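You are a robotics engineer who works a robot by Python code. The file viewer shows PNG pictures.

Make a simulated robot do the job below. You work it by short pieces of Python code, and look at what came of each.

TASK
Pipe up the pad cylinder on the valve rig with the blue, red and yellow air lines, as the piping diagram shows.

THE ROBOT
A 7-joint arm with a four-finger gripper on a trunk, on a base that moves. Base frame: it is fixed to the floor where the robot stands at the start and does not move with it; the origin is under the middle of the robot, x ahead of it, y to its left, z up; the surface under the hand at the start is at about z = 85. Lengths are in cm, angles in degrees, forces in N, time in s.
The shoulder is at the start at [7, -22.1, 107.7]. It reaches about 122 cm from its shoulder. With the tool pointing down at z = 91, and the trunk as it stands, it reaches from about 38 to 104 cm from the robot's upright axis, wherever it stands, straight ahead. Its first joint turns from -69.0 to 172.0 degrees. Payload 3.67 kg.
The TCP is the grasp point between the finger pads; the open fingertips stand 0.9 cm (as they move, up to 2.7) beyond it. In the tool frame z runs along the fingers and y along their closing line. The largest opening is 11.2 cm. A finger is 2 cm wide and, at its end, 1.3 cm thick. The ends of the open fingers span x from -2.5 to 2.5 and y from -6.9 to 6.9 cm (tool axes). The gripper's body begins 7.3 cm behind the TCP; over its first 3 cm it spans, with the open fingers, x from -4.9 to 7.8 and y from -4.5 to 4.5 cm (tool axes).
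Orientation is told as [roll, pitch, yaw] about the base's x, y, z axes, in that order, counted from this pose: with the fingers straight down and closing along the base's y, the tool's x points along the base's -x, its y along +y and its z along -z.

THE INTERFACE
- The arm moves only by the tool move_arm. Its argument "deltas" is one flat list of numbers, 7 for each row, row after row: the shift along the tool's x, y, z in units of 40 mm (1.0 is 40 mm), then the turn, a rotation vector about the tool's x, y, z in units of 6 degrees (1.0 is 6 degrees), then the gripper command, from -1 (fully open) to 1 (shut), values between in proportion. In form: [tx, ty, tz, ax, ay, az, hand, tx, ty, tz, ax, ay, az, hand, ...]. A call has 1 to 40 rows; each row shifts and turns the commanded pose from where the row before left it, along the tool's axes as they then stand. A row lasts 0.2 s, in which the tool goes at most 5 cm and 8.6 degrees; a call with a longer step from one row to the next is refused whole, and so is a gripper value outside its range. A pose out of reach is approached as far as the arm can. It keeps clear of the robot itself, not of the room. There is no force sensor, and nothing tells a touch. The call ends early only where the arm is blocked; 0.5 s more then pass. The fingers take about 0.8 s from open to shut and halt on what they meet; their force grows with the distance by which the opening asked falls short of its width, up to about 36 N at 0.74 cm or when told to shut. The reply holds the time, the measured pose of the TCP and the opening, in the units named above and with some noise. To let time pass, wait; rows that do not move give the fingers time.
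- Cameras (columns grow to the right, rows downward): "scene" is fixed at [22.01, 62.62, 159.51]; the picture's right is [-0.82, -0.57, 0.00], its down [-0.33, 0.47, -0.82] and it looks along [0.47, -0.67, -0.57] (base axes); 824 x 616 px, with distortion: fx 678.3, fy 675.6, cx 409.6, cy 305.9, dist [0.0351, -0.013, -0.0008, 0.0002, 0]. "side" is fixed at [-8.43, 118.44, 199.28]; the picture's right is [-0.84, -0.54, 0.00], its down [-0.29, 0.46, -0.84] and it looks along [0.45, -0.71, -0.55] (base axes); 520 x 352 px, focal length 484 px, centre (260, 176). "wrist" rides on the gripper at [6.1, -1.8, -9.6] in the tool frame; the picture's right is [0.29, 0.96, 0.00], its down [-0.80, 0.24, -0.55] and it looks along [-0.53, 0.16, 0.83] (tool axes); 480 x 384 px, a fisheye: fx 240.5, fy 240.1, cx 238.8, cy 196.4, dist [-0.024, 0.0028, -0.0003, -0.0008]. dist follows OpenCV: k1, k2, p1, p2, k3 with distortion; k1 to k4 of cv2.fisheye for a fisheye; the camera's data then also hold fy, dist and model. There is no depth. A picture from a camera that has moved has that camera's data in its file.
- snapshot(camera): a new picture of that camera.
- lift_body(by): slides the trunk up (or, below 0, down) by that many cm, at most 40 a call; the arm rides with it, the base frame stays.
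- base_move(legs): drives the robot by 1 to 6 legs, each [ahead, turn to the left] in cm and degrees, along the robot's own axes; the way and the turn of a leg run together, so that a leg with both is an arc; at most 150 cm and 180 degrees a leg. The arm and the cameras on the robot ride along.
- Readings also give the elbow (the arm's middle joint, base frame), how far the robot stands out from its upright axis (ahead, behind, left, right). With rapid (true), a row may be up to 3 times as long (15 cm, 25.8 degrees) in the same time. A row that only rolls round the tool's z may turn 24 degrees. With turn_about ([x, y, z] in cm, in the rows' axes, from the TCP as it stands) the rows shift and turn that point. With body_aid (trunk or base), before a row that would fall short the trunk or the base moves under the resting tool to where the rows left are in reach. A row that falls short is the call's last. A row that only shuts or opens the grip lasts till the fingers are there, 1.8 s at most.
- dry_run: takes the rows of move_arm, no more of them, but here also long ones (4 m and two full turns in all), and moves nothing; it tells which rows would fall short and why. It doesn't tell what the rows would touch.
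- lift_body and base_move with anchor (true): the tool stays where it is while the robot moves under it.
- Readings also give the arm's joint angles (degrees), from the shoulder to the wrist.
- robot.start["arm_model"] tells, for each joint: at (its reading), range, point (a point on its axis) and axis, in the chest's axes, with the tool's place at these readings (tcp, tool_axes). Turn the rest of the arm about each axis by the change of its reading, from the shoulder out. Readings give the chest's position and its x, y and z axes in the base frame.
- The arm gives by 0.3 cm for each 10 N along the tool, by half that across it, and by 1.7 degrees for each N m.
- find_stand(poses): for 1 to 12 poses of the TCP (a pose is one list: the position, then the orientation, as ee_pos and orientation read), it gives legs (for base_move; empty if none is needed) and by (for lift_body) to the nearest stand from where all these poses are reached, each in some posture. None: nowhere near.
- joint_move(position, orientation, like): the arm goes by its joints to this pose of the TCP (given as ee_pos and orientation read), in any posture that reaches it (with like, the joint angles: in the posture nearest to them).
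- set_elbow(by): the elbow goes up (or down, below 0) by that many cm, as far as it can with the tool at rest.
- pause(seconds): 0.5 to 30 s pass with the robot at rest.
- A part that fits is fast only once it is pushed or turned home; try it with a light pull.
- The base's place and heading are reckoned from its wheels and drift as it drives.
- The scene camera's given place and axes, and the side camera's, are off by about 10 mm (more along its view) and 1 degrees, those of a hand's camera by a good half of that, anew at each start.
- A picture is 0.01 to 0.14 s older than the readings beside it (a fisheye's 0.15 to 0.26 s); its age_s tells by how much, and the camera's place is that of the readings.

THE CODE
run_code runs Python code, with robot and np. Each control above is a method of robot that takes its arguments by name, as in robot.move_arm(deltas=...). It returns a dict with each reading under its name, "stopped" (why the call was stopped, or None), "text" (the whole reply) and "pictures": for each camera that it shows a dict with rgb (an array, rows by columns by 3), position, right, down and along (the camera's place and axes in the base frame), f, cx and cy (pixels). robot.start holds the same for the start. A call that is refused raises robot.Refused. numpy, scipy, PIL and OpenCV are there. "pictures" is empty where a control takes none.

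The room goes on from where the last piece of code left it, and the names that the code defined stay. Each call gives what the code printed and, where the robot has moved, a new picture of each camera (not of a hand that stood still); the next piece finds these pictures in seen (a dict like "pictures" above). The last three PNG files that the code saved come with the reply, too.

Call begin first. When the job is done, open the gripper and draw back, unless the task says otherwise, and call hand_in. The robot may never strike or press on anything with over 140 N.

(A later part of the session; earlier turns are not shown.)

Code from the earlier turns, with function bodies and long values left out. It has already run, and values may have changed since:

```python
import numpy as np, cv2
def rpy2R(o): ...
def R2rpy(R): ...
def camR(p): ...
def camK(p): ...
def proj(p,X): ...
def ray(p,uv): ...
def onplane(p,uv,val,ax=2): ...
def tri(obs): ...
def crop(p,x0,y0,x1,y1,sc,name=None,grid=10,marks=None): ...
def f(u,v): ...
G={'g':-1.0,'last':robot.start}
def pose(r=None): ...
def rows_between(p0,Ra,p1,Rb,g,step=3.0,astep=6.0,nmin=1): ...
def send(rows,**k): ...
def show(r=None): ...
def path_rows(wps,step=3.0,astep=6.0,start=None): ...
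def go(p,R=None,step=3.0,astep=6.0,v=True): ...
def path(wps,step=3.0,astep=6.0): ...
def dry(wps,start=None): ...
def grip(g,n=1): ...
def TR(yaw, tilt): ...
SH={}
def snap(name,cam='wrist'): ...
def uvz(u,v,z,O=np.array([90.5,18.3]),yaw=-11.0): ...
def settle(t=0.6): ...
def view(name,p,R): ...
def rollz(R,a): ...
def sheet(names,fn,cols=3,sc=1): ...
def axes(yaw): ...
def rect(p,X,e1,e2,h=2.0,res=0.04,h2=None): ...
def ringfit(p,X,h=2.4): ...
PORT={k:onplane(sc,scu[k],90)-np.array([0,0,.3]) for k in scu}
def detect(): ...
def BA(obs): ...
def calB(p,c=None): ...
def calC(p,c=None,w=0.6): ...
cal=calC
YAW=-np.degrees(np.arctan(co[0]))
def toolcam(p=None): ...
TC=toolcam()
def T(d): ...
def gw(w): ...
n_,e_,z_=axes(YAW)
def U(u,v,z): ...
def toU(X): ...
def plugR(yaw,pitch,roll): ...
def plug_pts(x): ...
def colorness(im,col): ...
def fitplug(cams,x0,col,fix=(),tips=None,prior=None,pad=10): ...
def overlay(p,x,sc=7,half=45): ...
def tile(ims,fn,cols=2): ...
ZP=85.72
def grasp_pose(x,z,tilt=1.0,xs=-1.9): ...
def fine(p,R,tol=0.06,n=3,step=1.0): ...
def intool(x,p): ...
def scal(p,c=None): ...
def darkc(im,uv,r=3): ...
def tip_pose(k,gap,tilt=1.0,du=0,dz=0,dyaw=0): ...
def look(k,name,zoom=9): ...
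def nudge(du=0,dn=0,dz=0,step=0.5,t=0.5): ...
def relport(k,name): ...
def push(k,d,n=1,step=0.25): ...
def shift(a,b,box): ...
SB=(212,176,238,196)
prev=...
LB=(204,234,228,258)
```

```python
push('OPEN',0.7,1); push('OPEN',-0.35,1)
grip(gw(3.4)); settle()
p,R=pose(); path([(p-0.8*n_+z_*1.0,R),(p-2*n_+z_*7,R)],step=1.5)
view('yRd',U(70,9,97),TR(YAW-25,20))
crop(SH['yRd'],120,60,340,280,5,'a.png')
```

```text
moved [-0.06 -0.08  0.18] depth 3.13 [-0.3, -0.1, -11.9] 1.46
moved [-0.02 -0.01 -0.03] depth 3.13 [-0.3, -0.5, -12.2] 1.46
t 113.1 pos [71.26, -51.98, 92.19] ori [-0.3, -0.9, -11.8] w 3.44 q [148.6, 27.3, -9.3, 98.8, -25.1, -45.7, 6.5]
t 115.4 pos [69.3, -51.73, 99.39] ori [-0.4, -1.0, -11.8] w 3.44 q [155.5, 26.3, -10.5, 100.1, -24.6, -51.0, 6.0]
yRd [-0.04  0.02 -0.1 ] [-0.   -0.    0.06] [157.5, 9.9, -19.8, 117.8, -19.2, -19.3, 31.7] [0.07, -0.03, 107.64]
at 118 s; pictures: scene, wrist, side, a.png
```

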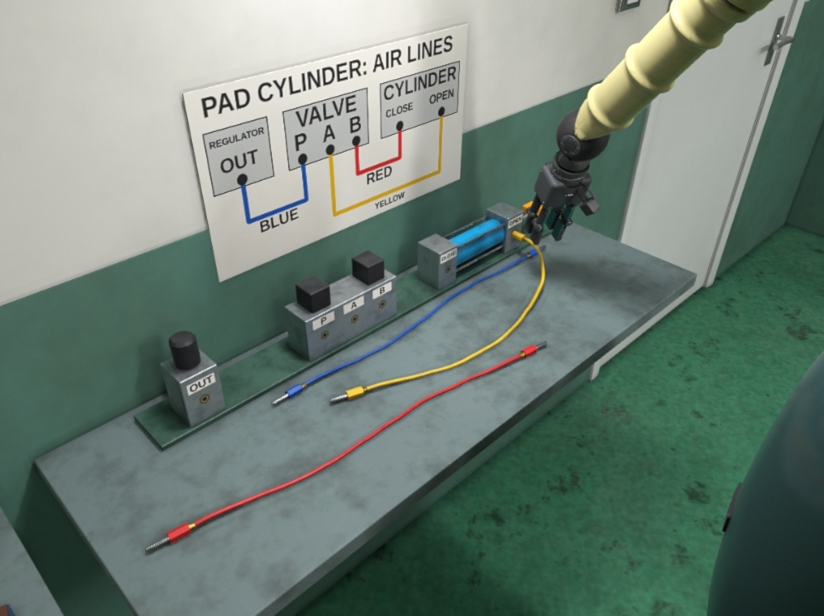

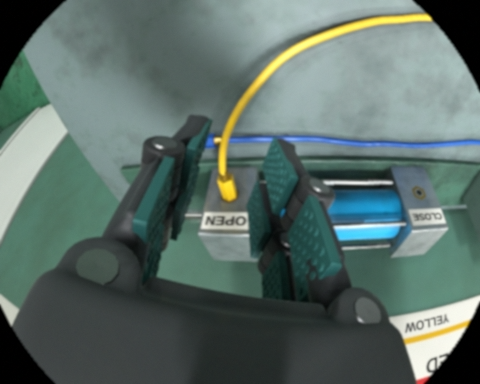

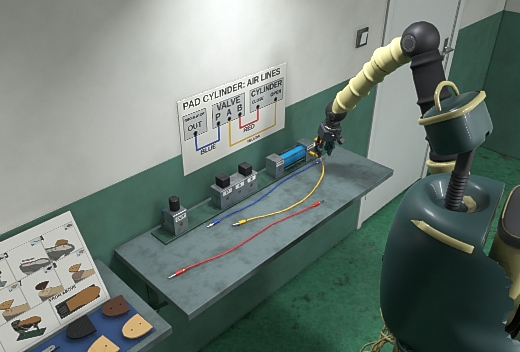

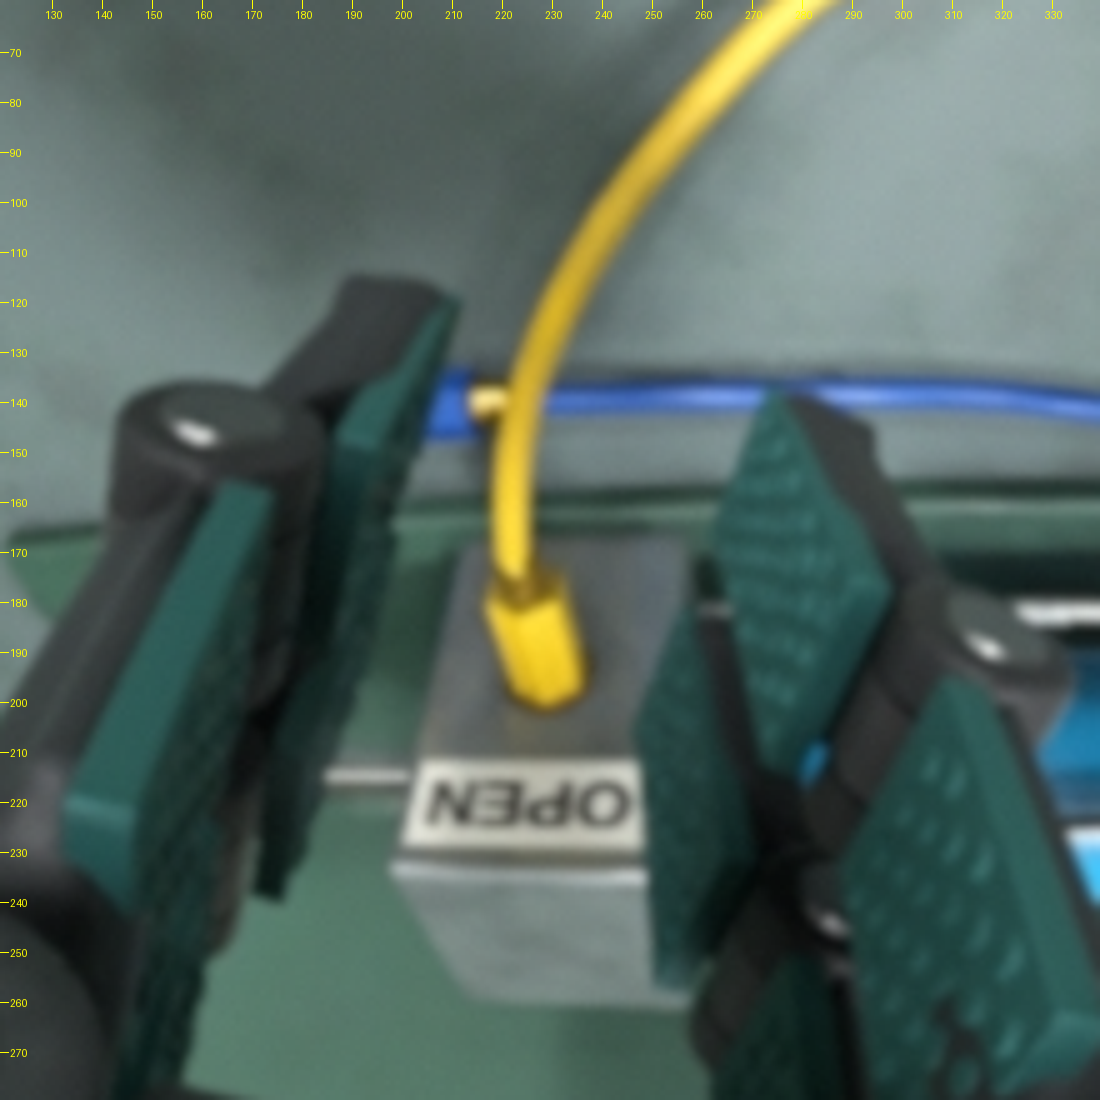

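```python
def scene_plug(uv_sleeve,uv_tip,name=None):
    S=scal(seen['scene']); a=onplane(S,uv_sleeve,ZP); b=onplane(S,uv_tip,ZP)
    x=np.r_[a,np.degrees(np.arctan2(b[1]-a[1],b[0]-a[0])),0,30]; print('scene plug',x,toU(a)); return x
x=scene_plug((354.5,393.5),(331,400))
grip(gw(3.6))
p,R=grasp_pose(x,93.5)
wps=[(U(60,14,103),TR(YAW,0)),(U(25,14,103),TR(x[3],1)),(p,R)]
print(dry(wps)); path(wps); settle(); snap('yL1')
x,dl=fitplug([cal(SH['yL1'])],x,'y',fix=(2,4,5)); print(x,dl)
tile([overlay(cal(SH['yL1']),x)],'a.png',1)
```

```text
scene plug [74.48  1.28 85.72 56.88  0.   30.  ] [19.63 10.89 85.72]
t 118.2 pos [65.96, -48.42, 96.87] ori [0.0, -20.0, -36.8] w 3.83 q [157.4, 10.0, -19.8, 117.8, -19.2, -19.3, 31.7]
every row is in reach
t 123.1 pos [73.55, -0.3, 93.92] ori [0.1, -0.9, 56.3] w 3.59 q [139.2, 4.5, 29.6, 99.3, -29.4, -48.4, -15.4]
[74.41  1.13 85.72 62.13  0.   30.  ] [1.43]
at 124 s; pictures: scene, wrist, side, a.png
```

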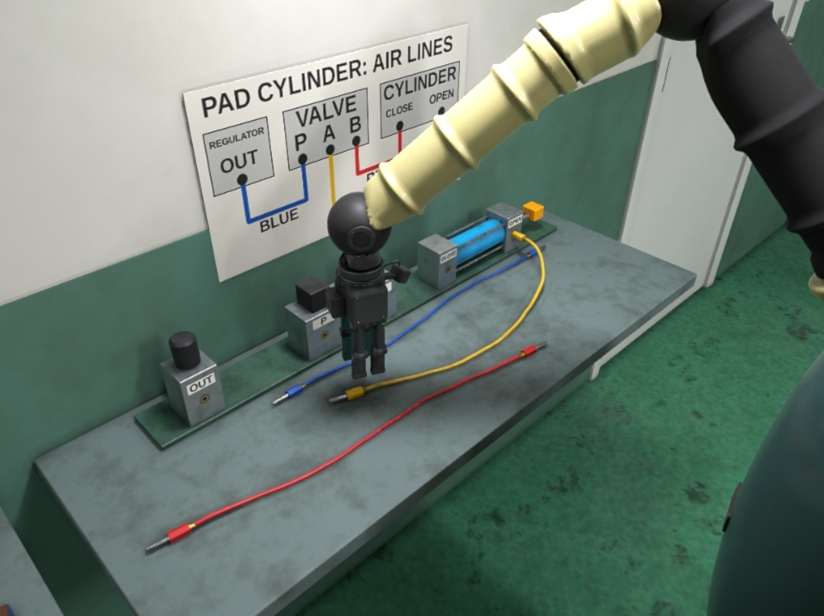

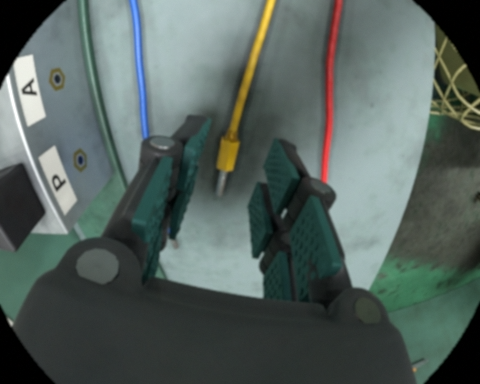

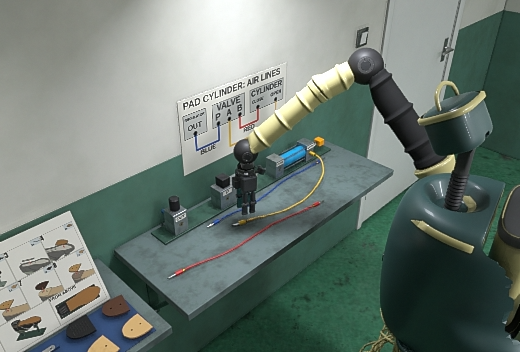

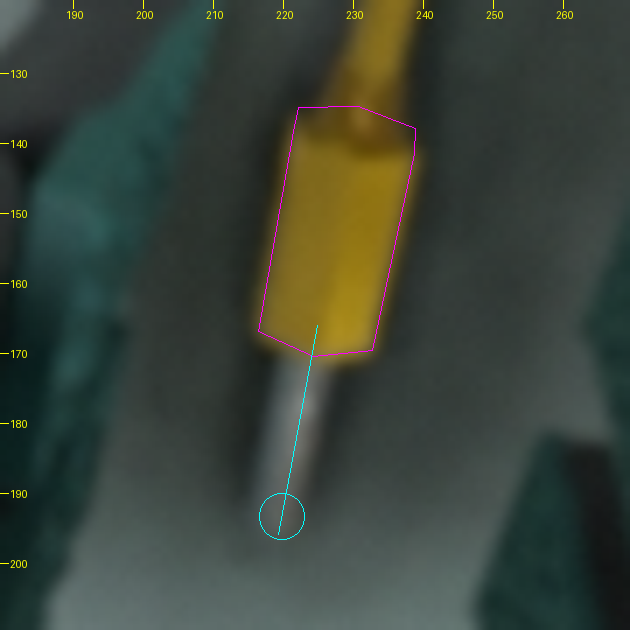

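```python
def pick(x,col,name,tilt=1.0,zg=87.85,xs=-1.9,close=True):
    p,R=grasp_pose(x,90.0,tilt,xs); go(p,R,step=1.5,v=False); settle(.5); snap(name+'2')
    x,dl=fitplug([cal(SH[name+'2'])],x,col,fix=(2,4,5)); print(x,dl)
    p,R=grasp_pose(x,zg,tilt,xs); fine(p,R,tol=.09); snap(name+'3')
    xa,dl=fitplug([cal(SH[name+'3'])],x,col,fix=(2,4,5)); print(xa,dl,intool(xa,SH[name+'3']))
    ims=[overlay(cal(SH[name+'2']),x,5),overlay(cal(SH[name+'3']),xa,5)]
    if close:
        grip(gw(2.0)); grip(1.0); settle(.5); snap(name+'4'); ims.append(overlay(cal(SH[name+'4']),xa,5))
    tile(ims,'a.png',len(ims)); return xa
x[3]=61
xa=pick(x,'y','yL')
```

```text
[74.51  1.01 85.72 61.81  0.   30.  ] [1.42]
fine 1 [0.   0.03 0.02] [ 0.26 -0.14  0.09]
[74.35  0.96 85.72 61.22  0.   30.  ] [1.26] (array([-1.81,  0.11,  2.21]), array([-1.  , -0.01,  0.02]))
t 128.3 pos [73.61, -0.68, 87.85] ori [0.0, -1.3, 61.4] w 2.0 q [134.8, 4.6, 28.9, 100.3, -33.3, -43.5, -17.9]
t 129.0 pos [73.59, -0.65, 87.9] ori [0.0, -1.3, 61.4] w 1.49 q [134.8, 4.5, 28.9, 100.3, -33.3, -43.5, -17.9]
at 129 s; pictures: scene, wrist, side, a.png
```

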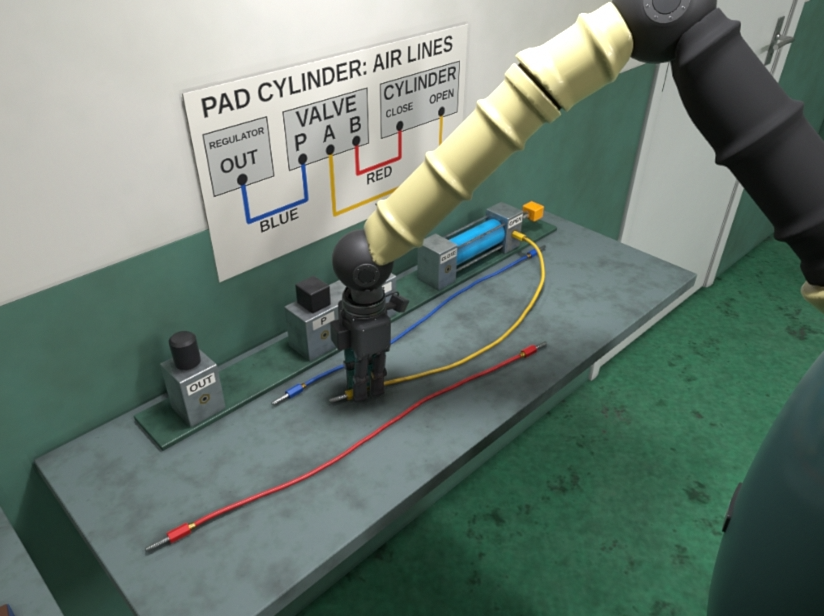

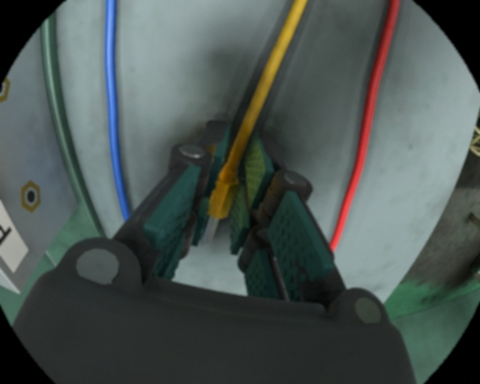

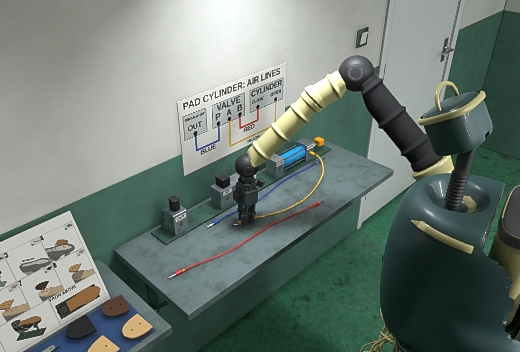

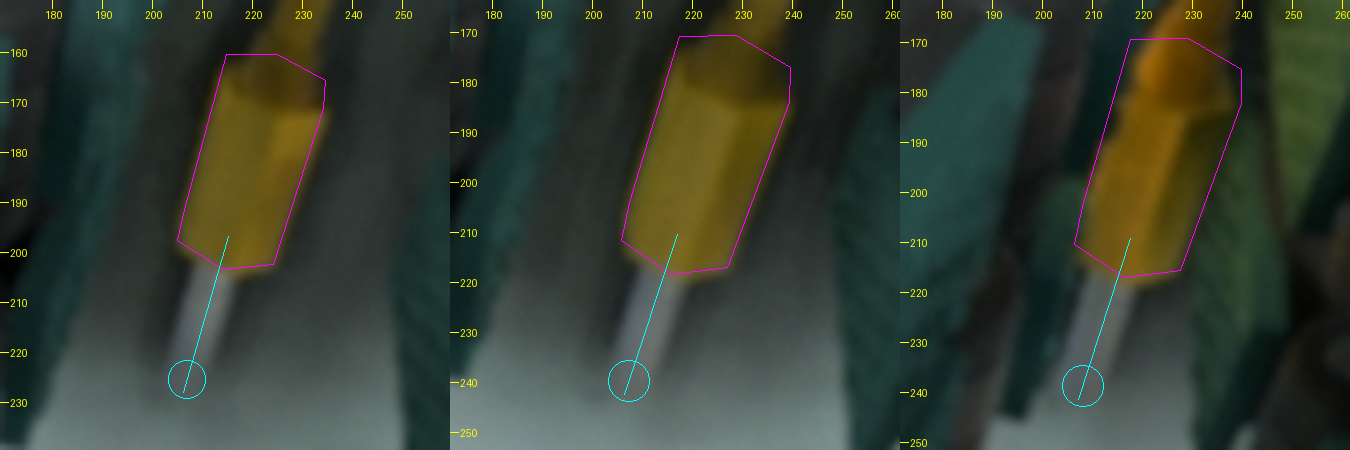

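```python
TIP=np.array([-6.28,0.05,2.22])
p,R=pose(); pe,Re=tip_pose('A',1.3)
path([(p+[0,0,3.5],R),(U(25.5,9,92.2),TR(YAW+35,1)),(pe,Re)],step=1.5,astep=4)
fine(pe,Re,tol=.12,n=2); look('A','yL5'); r=relport('A','yL5')
tile([np.array(crop(SH[n],175,165,255,285,5)) for n in ['yR6','yL5']],'b.png',2)
```

```text
t 134.2 pos [76.09, -8.66, 92.13] ori [-0.2, -1.2, -11.5] w 0.0 q [142.5, -2.8, 12.6, 99.5, -9.0, -42.7, 29.9]
fine 1 [-0.09 -0.18 -0.06] [ 0.16  0.27 -0.14]
tip-port (u,gap,z) [ 0.18  1.34 -0.08] w 0.0 ori [0.1, -0.7, -12.0]
visual tip-port [ 0.23  1.34 -0.03] score 0.56 port px [205.63 255.94]
at 137 s; pictures: scene, wrist, side, a.png, b.png
```

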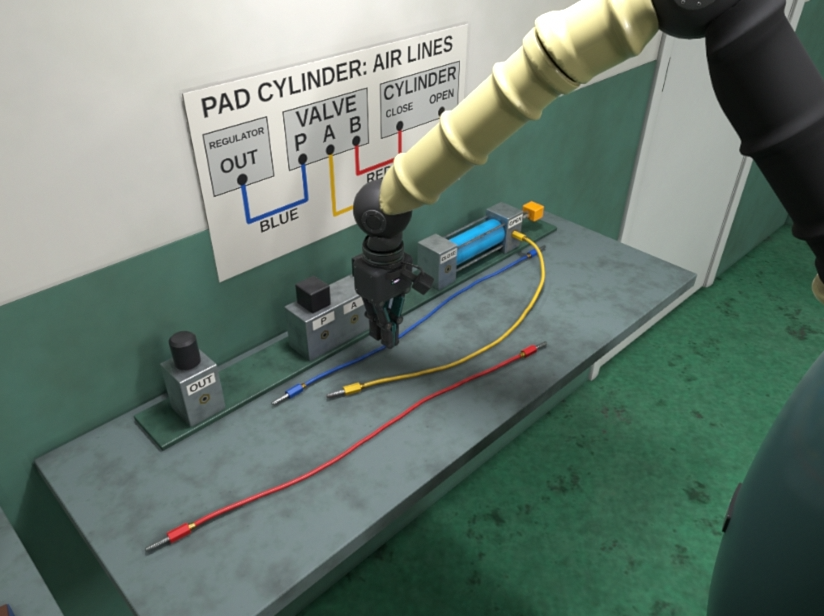

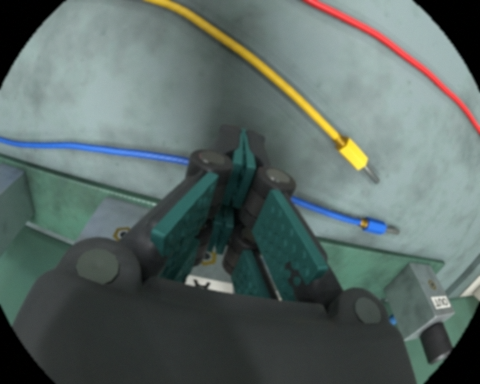

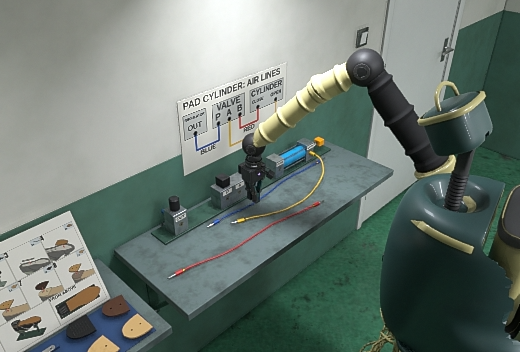

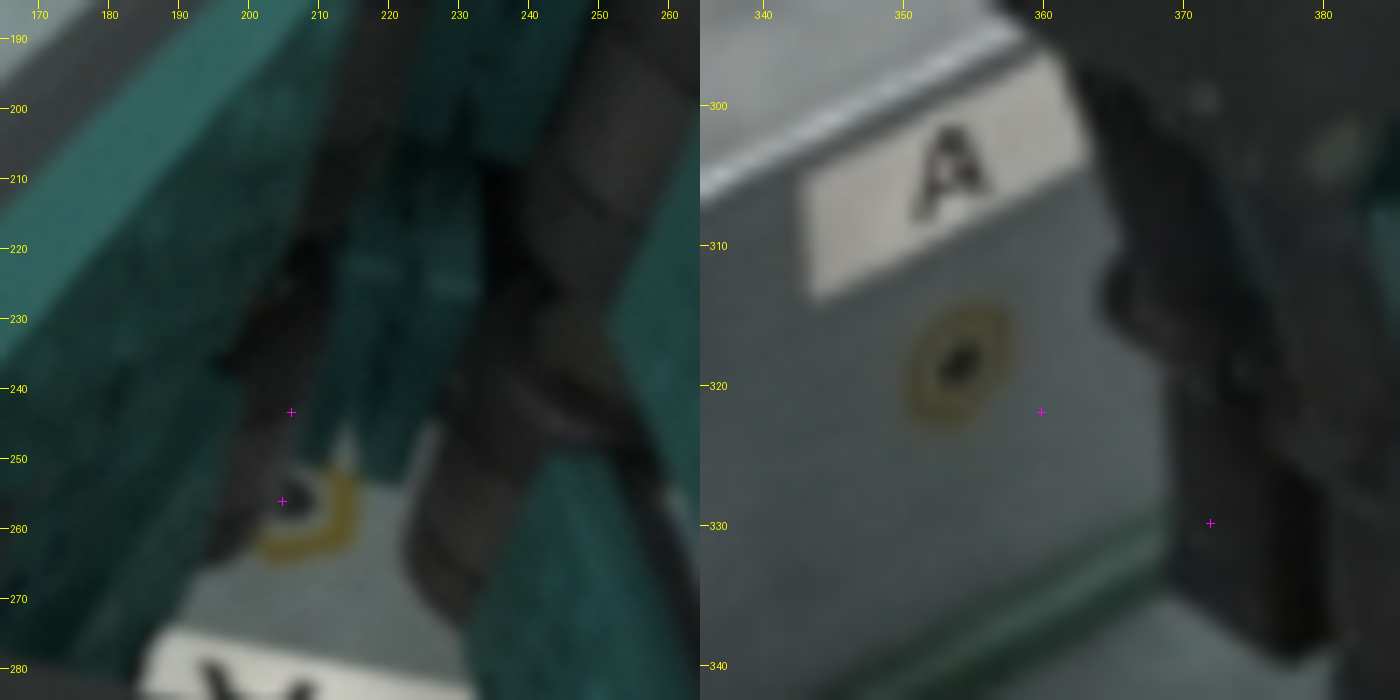

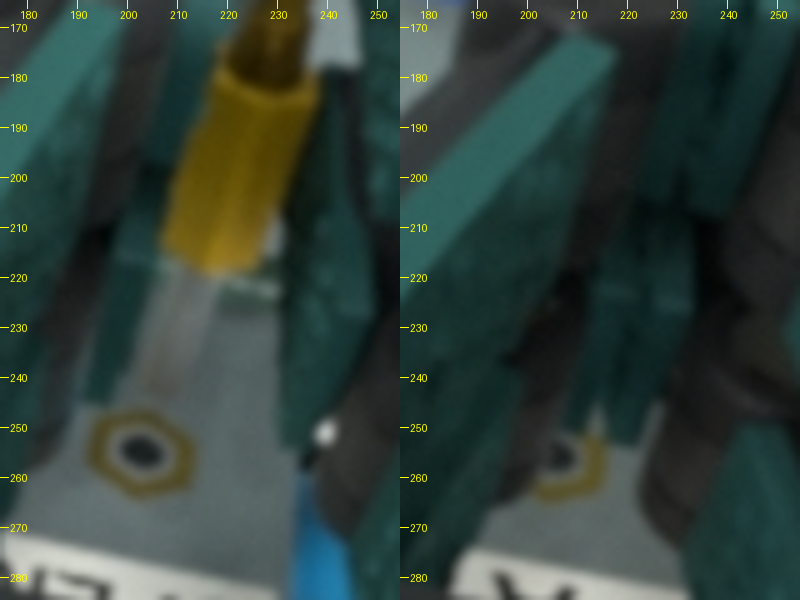

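```python
x=scene_plug((352.5,388),(328,396))
p0,R=pose(); go(p0-2*n_+3*z_,R,v=False); grip(gw(3.6))
p,R=grasp_pose(x,92.5,0); path([(p,R)]); settle(); snap('yL1')
x,dl=fitplug([cal(SH['yL1'])],x,'y',fix=(2,4,5)); print(x,dl)
xa=pick(x,'y','yL',tilt=0,zg=87.9,close=False)
grip(gw(2.3)); settle(.5); show(); snap('t0')
```

```text
scene plug [75.55  0.44 85.72 60.84  0.   30.  ] [20.24  9.67 85.72]
t 138.6 pos [73.9, -8.24, 95.03] ori [0.2, -0.9, -12.1] w 3.58 q [146.0, -2.1, 13.8, 102.1, -8.9, -43.9, 31.1]
t 141.7 pos [74.65, -1.2, 92.44] ori [-0.3, 0.1, 60.7] w 3.58 q [137.1, 5.4, 29.8, 98.2, -32.1, -49.2, -18.8]
[75.39  0.46 85.72 58.05  0.   30.  ] [1.44]
[75.38  0.43 85.72 57.49  0.   30.  ] [1.25]
fine 2 [0.   0.03 0.05] [ 0.19  0.11 -0.49]
[75.4   0.43 85.72 58.41  0.   30.  ] [1.21] (array([-1.95, -0.04,  2.29]), array([-1.  ,  0.02,  0.  ]))
t 147.8 pos [74.33, -1.18, 88.07] ori [0.2, -0.1, 57.0] w 2.3 q [134.8, 3.7, 27.8, 99.0, -31.6, -44.7, -15.3]
t 148.3 pos [74.33, -1.18, 88.07] ori [0.2, -0.1, 57.0] w 2.3 q [134.8, 3.7, 27.8, 99.0, -31.6, -44.7, -15.3]
at 148 s; pictures: scene, wrist, side, a.png
```

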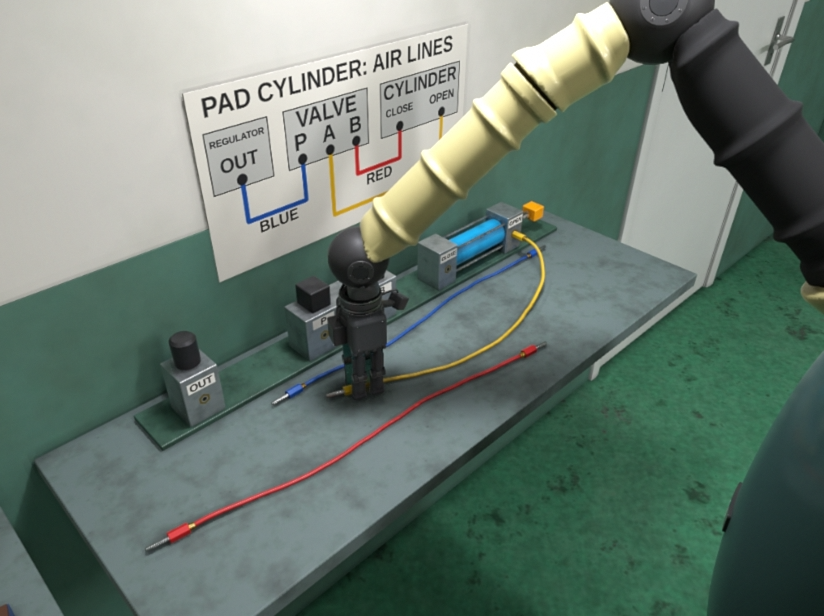

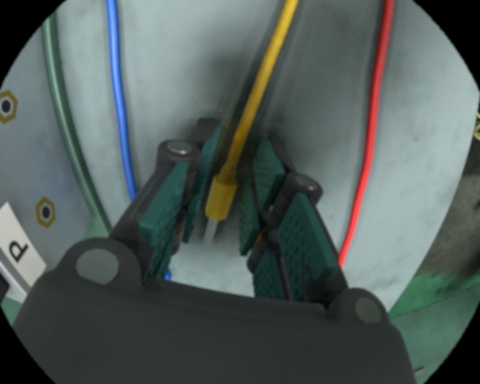

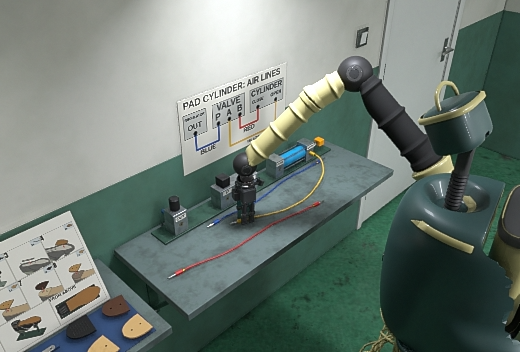

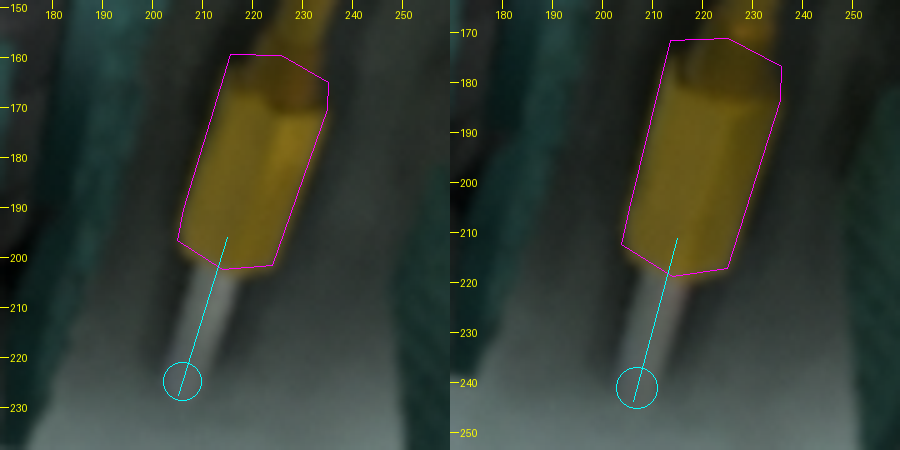

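```python
def touchdown(name,d=0.15,nmax=6,box=(204,200,228,228)):
    prev=name+'t0'; snap(prev)
    for i in range(1,nmax+1):
        nudge(0,0,-d); settle(.5); n=name+'t%d'%i; snap(n); s_=shift(prev,n,box); s2=shift(prev,n,(20,170,70,240)); prev=n
        print(i,'z',G['last']['ee_pos'][2],'%.2f'%cal(SH[n])['tp'][2],s_,s2,G['last']['orientation'])
        if s_[1]<0.3*d*8: return True
    return False
touchdown('yL')
```

```text
1 z 87.78 87.82 [0.99 1.32 0.99] [-1.14  1.51  0.99] [0.2, -0.1, 57.0]
2 z 87.66 87.68 [-1.05  1.37  0.99] [-1.68  1.34  0.99] [0.0, 0.0, 57.1]
3 z 87.65 87.67 [0.1  0.26 0.99] [0.04 0.01 1.  ] [-0.1, 0.0, 57.1]
at 152 s; pictures: scene, wrist, side
```

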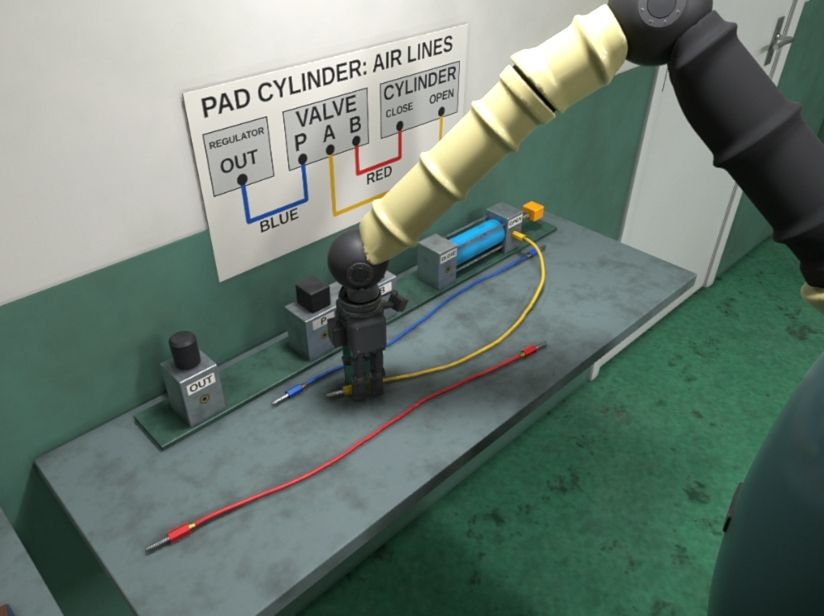

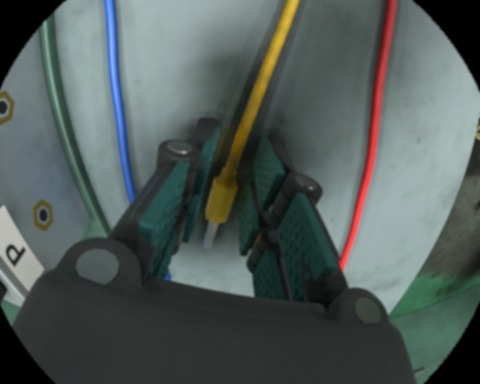

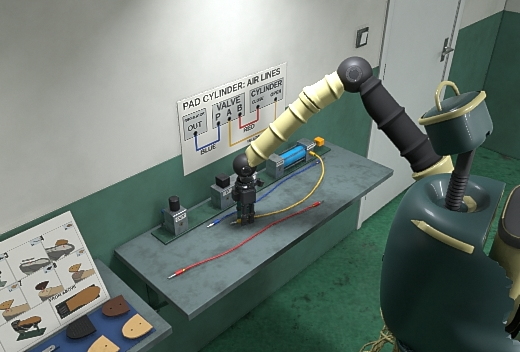

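```python
nudge(0,0,0.08); grip(gw(1.7)); grip(1.0); settle(.5); show(); snap('yL4')
nudge(0,0,1.0,step=.4); settle(.5); show(); snap('yL4b')
nudge(0,0,2.5,step=.6); settle(1.5); show(); snap('yL4c')
tile([np.array(crop(SH[n],175,145,255,265,5)) for n in ['yL4','yL4b','yL4c']],'b.png',3)
```

```text
t 152.4 pos [74.42, -1.11, 87.77] ori [-0.1, 0.0, 57.1] w 1.58 q [134.5, 3.4, 27.7, 98.8, -31.6, -44.6, -15.3]
t 153.2 pos [74.43, -1.09, 87.76] ori [-0.1, -0.1, 57.1] w 1.47 q [134.5, 3.4, 27.7, 98.8, -31.6, -44.5, -15.3]
t 153.7 pos [74.44, -1.09, 87.76] ori [-0.1, -0.1, 57.1] w 1.47 q [134.5, 3.4, 27.7, 98.8, -31.6, -44.5, -15.3]
t 155.4 pos [74.25, -1.02, 88.57] ori [-0.1, 0.0, 57.1] w 1.47 q [135.2, 3.6, 27.9, 98.9, -31.3, -45.2, -15.5]
t 158.2 pos [74.25, -1.09, 91.02] ori [-0.1, 0.0, 57.1] w 1.47 q [136.5, 4.8, 29.2, 98.7, -31.7, -47.6, -15.1]
at 158 s; pictures: scene, wrist, side, b.png
```

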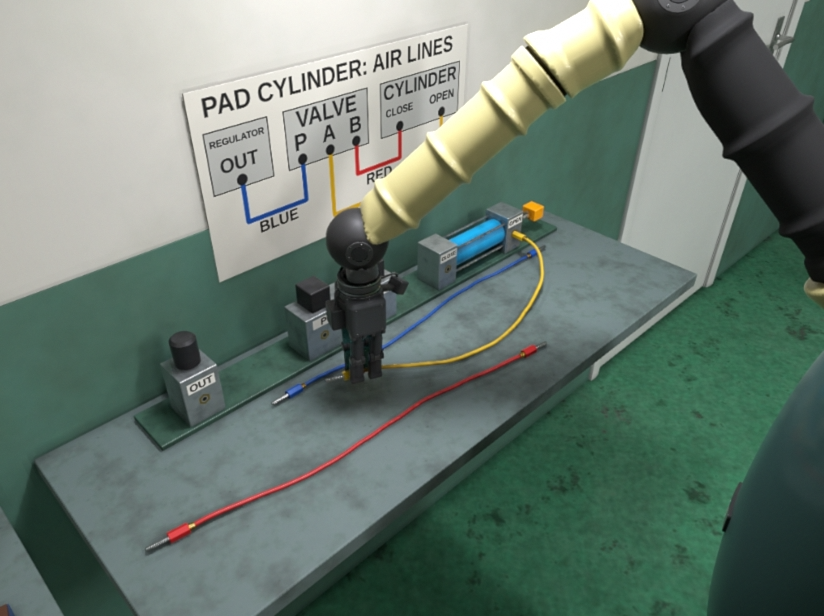

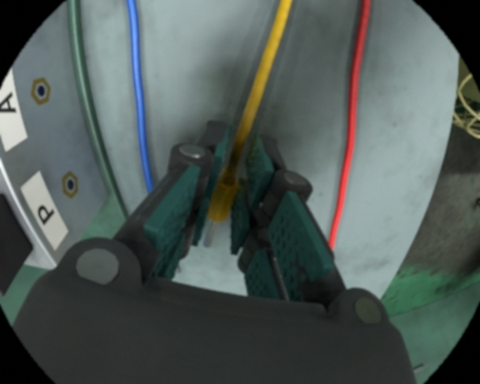

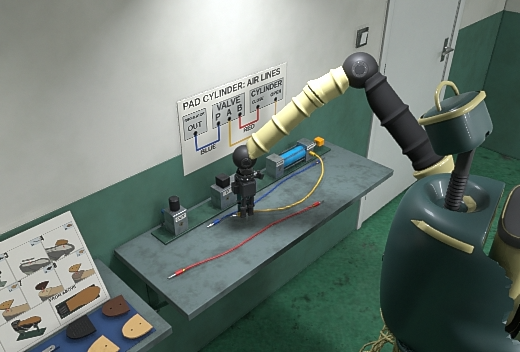

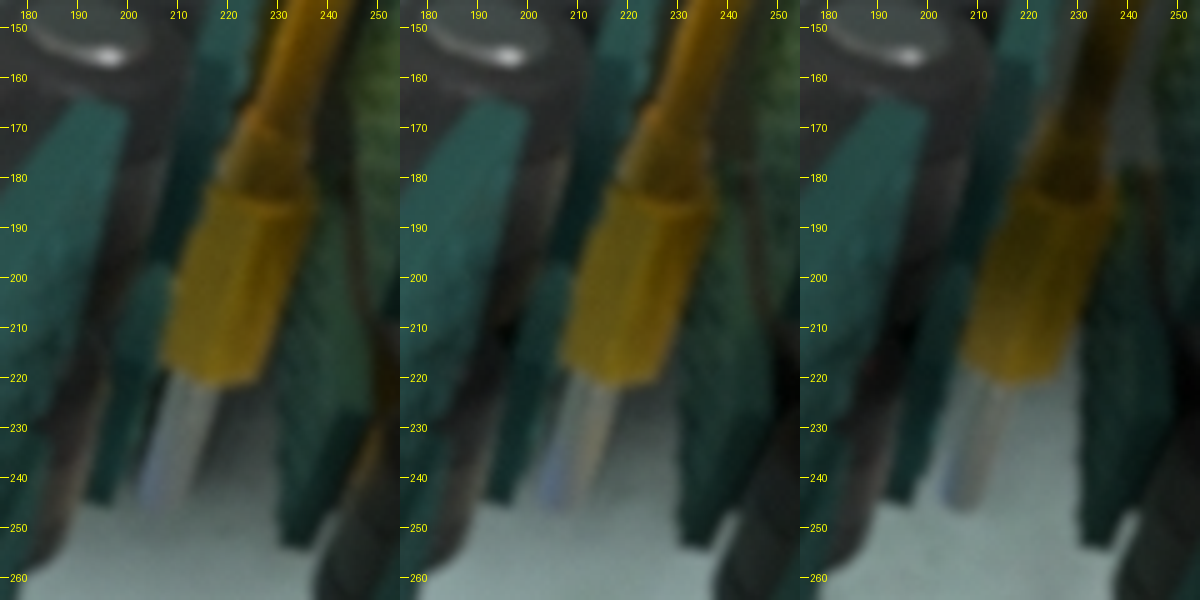

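```python
TIP=np.array([-6.3,0.05,1.93]); print(proj(TC,TIP))
pe,Re=tip_pose('A',1.3,tilt=0)
go(U(25.5,9,91.9),TR(YAW+35,0),step=1,astep=3)
if G['last']['grip_width']>1.2:
    go(pe,Re,step=1,astep=3); fine(pe,Re,tol=.15,n=1); look('A','yL5'); r=relport('A','yL5')
    tile([np.array(crop(SH[n],175,165,255,285,5)) for n in ['yR6','yL4c','yL5']],'b.png',3)
```

```text
[[205.66 246.48]]
t 161.1 pos [75.27, -4.94, 91.79] ori [0.5, -0.4, 23.4] w 1.47 q [139.9, 2.1, 21.4, 99.0, -20.9, -45.0, 7.1]
t 164.1 pos [75.74, -8.57, 91.99] ori [-0.1, 0.1, -12.1] w 1.47 q [142.2, -2.5, 12.9, 99.4, -8.8, -43.6, 30.3]
fine 0 [-0.07  0.09  0.03] [-0.08  0.12  0.26]
tip-port (u,gap,z) [-0.09  1.37 -0.02] w 1.47 ori [-0.1, 0.1, -11.6]
visual tip-port [-0.02  1.37 -0.02] score 0.94 port px [201.66 258.43]
at 166 s; pictures: scene, wrist, side, a.png, b.png
```

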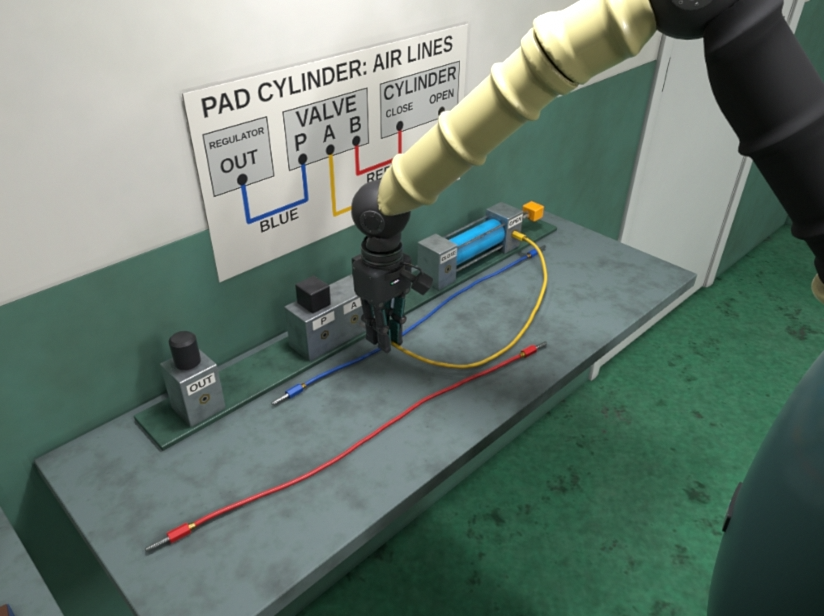

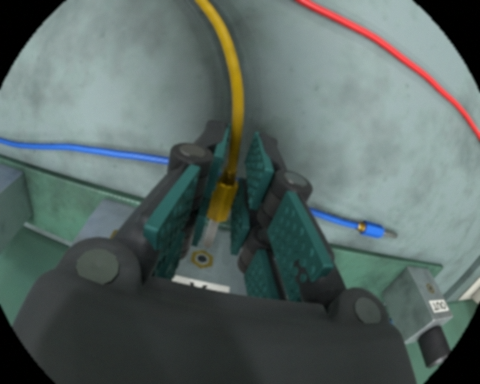

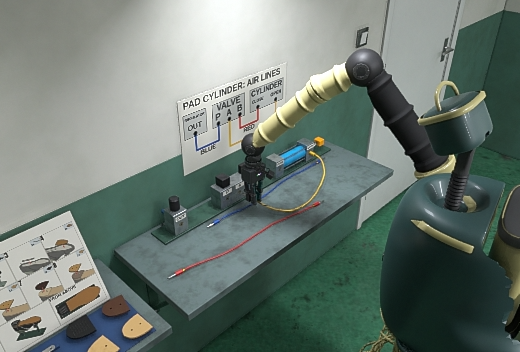

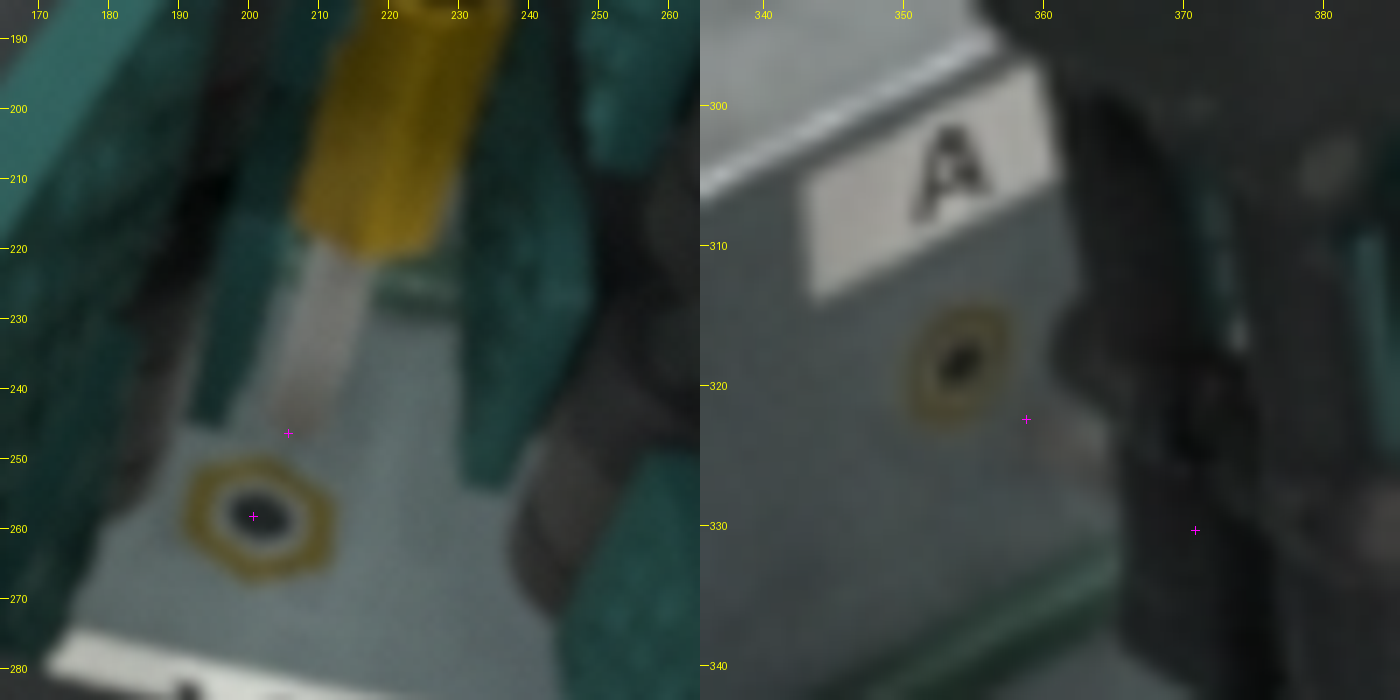

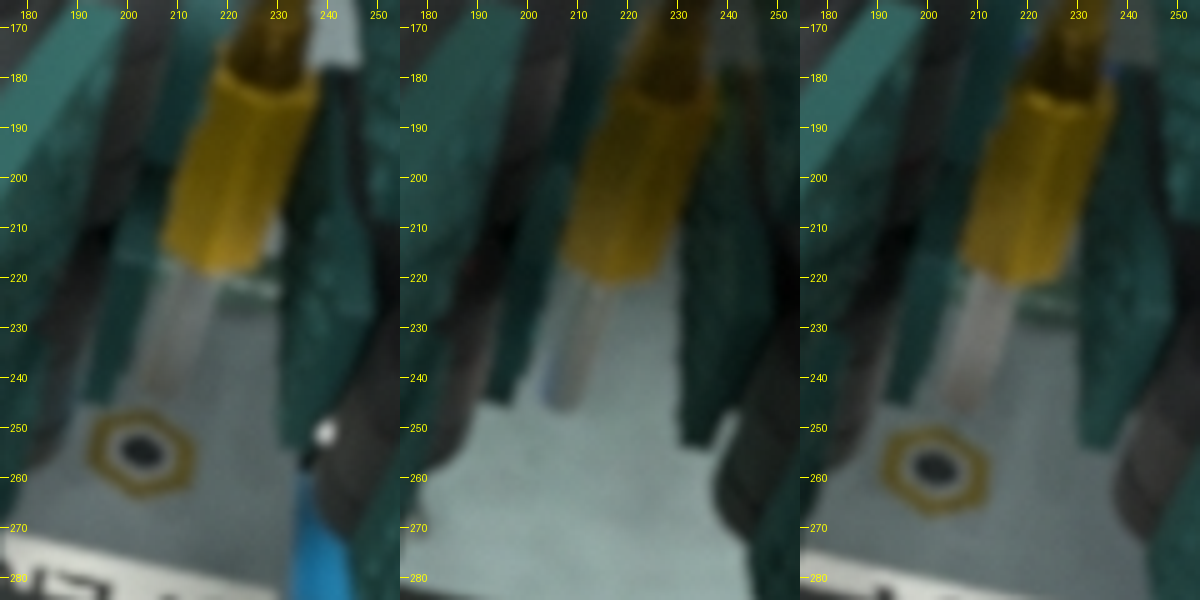

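```python
def depth(k,name):
    q=cal(SH[name]); return (q['tp']+q['tR']@TIP-PORT[k])@n_
def enter(k,name,r):
    nudge(-r[0],r[1]-0.15,-r[2]); look(k,name+'6'); G['cmd']=-0.15
    for i in range(2):
        push(k,0.5); G['cmd']+=.5
    look(k,name+'7'); print('cmd',G['cmd'],'slip',shift(name+'6',name+'7',SB))
    tile([np.array(crop(SH[n],175,165,255,285,5)) for n in [name+'6',name+'7']],'b.png',2)
enter('A','yL',r)
```

```text
tip-port (u,gap,z) [0.02 0.13 0.2 ] w 1.47 ori [-0.1, 0.1, -11.6]
moved [ 0.03  0.39 -0.17] depth 0.32 [0.0, 0.1, -11.3] 1.47
moved [-0.01  0.59 -0.04] depth 0.92 [0.0, -0.2, -11.3] 1.47
tip-port (u,gap,z) [ 0.03 -0.94  0.08] w 1.47 ori [0.0, -0.2, -11.3]
cmd 0.85 slip [-0.21 -0.1   0.97]
at 170 s; pictures: scene, wrist, side, a.png, b.png
```

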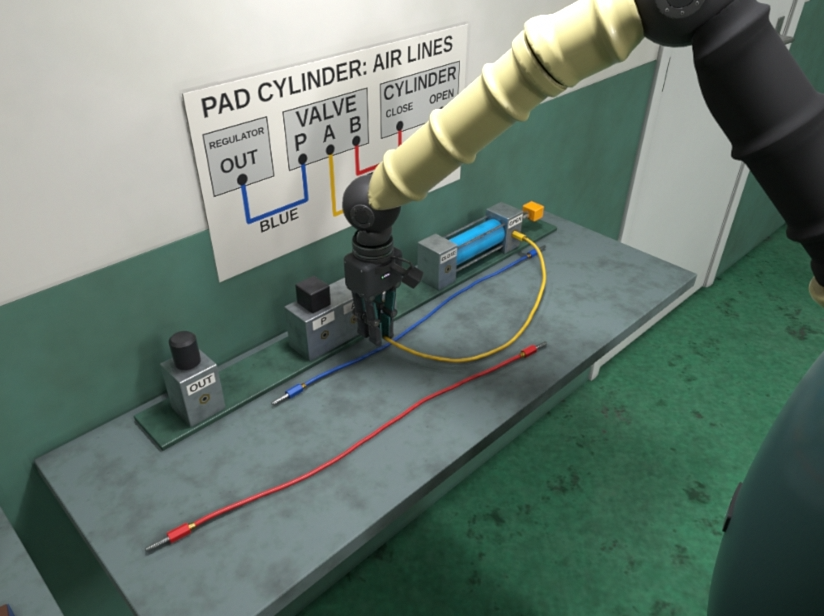

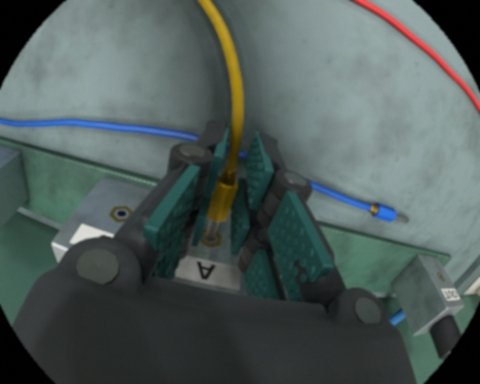

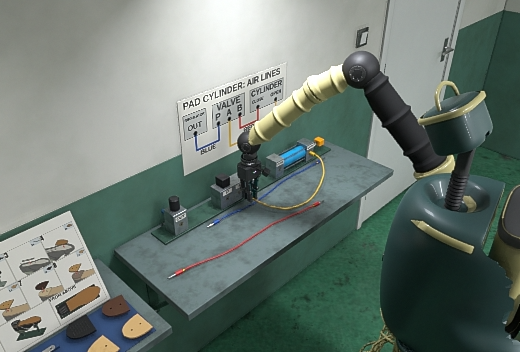

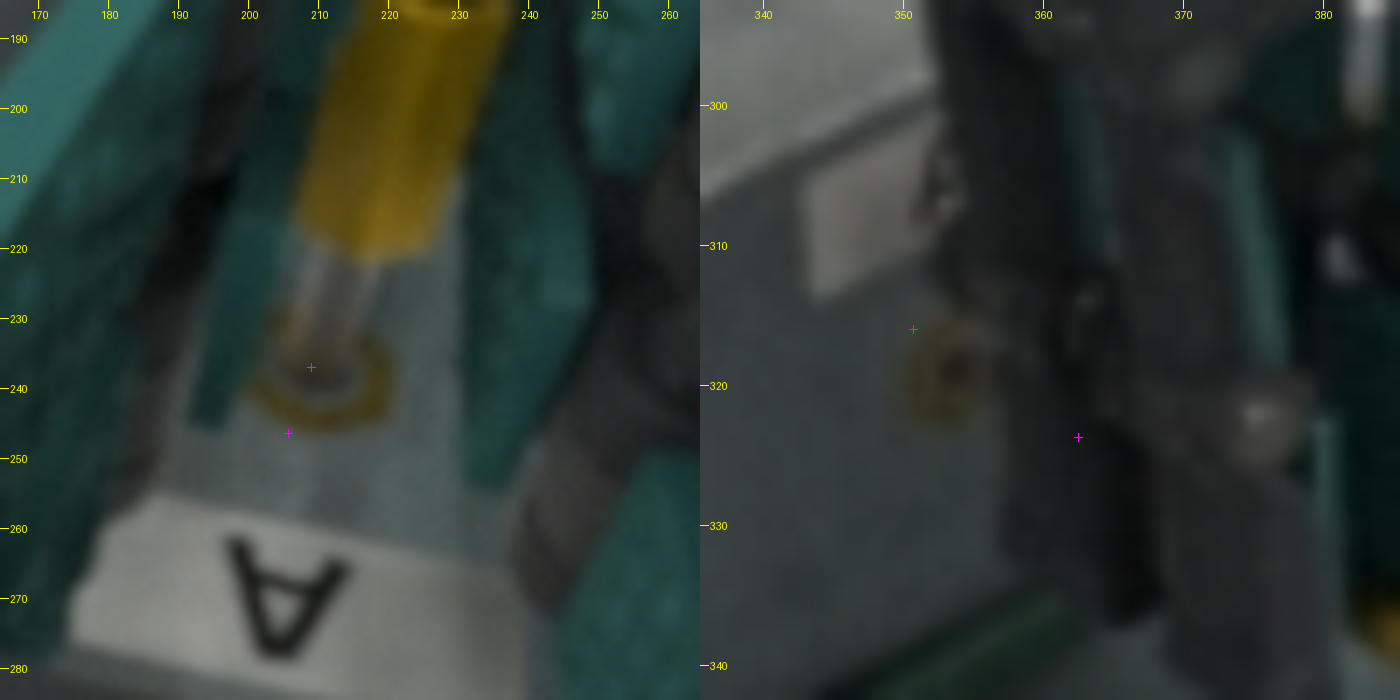

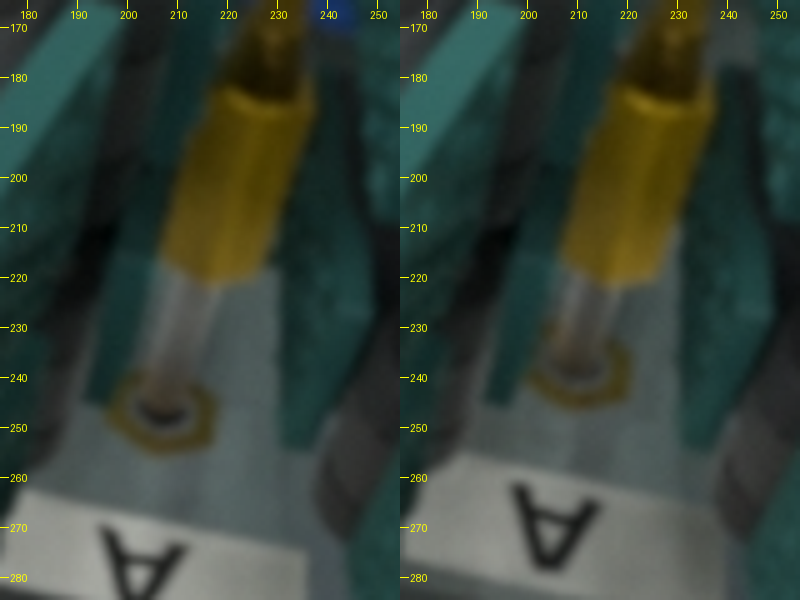

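```python
def home(k,name,final=3.9):
    prev=name+'7'; i=0; names=[]
    while G['cmd']<final-.01:
        d=min(0.45 if G['cmd']<2.6 else 0.28,final-G['cmd']); nudge(0,d,0,step=.25); G['cmd']+=d; settle(.5); i+=1; n=name+'h%d'%i; snap(n); names.append(n)
        dp=depth(k,n); sl=shift(name+'7',n,SB); print('cmd %.2f depth %.2f'%(G['cmd'],dp),'label',shift(prev,n,(204,236,228,262)),'slip',sl,G['last']['orientation'],G['last']['grip_width']); prev=n
        if G['cmd']-dp>0.95 or abs(sl[1])>3: print('guard'); break
    return names
def tug(k,name,ref,to=2.8):
    d=to-G['cmd']; nudge(0,d,0,step=.3); G['cmd']=to; settle(.5); n=name+'pull'; snap(n)
    print('pull: cmd %.2f depth %.2f'%(to,depth(k,n)),'label',shift(ref,n,(204,236,228,262)),'slip',shift(ref,n,SB),G['last']['orientation']); return n
ns=home('A','yL'); n=tug('A','yL',ns[-1])
tile([np.array(crop(SH[m],175,165,255,285,4)) for m in ns[-3:]+[n]],'b.png',4)
```

```text
cmd 1.30 depth 1.34 label [ 1.14 -4.02  0.98] slip [ 0.04 -0.13  0.99] [0.0, -0.2, -11.3] 1.47
cmd 1.75 depth 1.69 label [ 1.06 -3.79  0.98] slip [ 0.08 -0.12  0.98] [0.0, -0.2, -11.4] 1.47
cmd 2.20 depth 1.96 label [ 0.96 -3.19  0.98] slip [ 0.14 -0.1   0.98] [-0.1, 0.2, -11.5] 1.47
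cmd 2.65 depth 2.37 label [ 1.55 -4.43  0.94] slip [ 0.12 -0.12  0.98] [-0.1, 0.2, -11.4] 1.47
cmd 2.93 depth 2.63 label [ 1.06 -3.28  0.98] slip [ 0.15 -0.17  0.98] [-0.1, 0.2, -11.4] 1.47
cmd 3.21 depth 2.78 label [ 0.86 -2.59  0.98] slip [ 0.04 -0.19  0.95] [-0.1, 0.3, -11.4] 1.47
cmd 3.49 depth 2.99 label [ 0.51 -1.89  0.97] slip [-0.01 -0.06  0.92] [0.0, 0.5, -11.5] 1.47
cmd 3.77 depth 3.02 label [-0.2  -0.33  0.98] slip [ 0.08 -0.24  0.91] [-0.2, 1.0, -11.6] 1.47
cmd 3.90 depth 2.94 label [ 0.07 -0.03  1.  ] slip [ 0.12 -0.54  0.89] [-0.2, 1.1, -11.5] 1.47
guard
pull: cmd 2.80 depth 3.03 label [-0.11  1.19  0.99] slip [ 0.07 -0.04  0.98] [0.1, 0.1, -11.5]
at 183 s; pictures: scene, wrist, side, b.png
```

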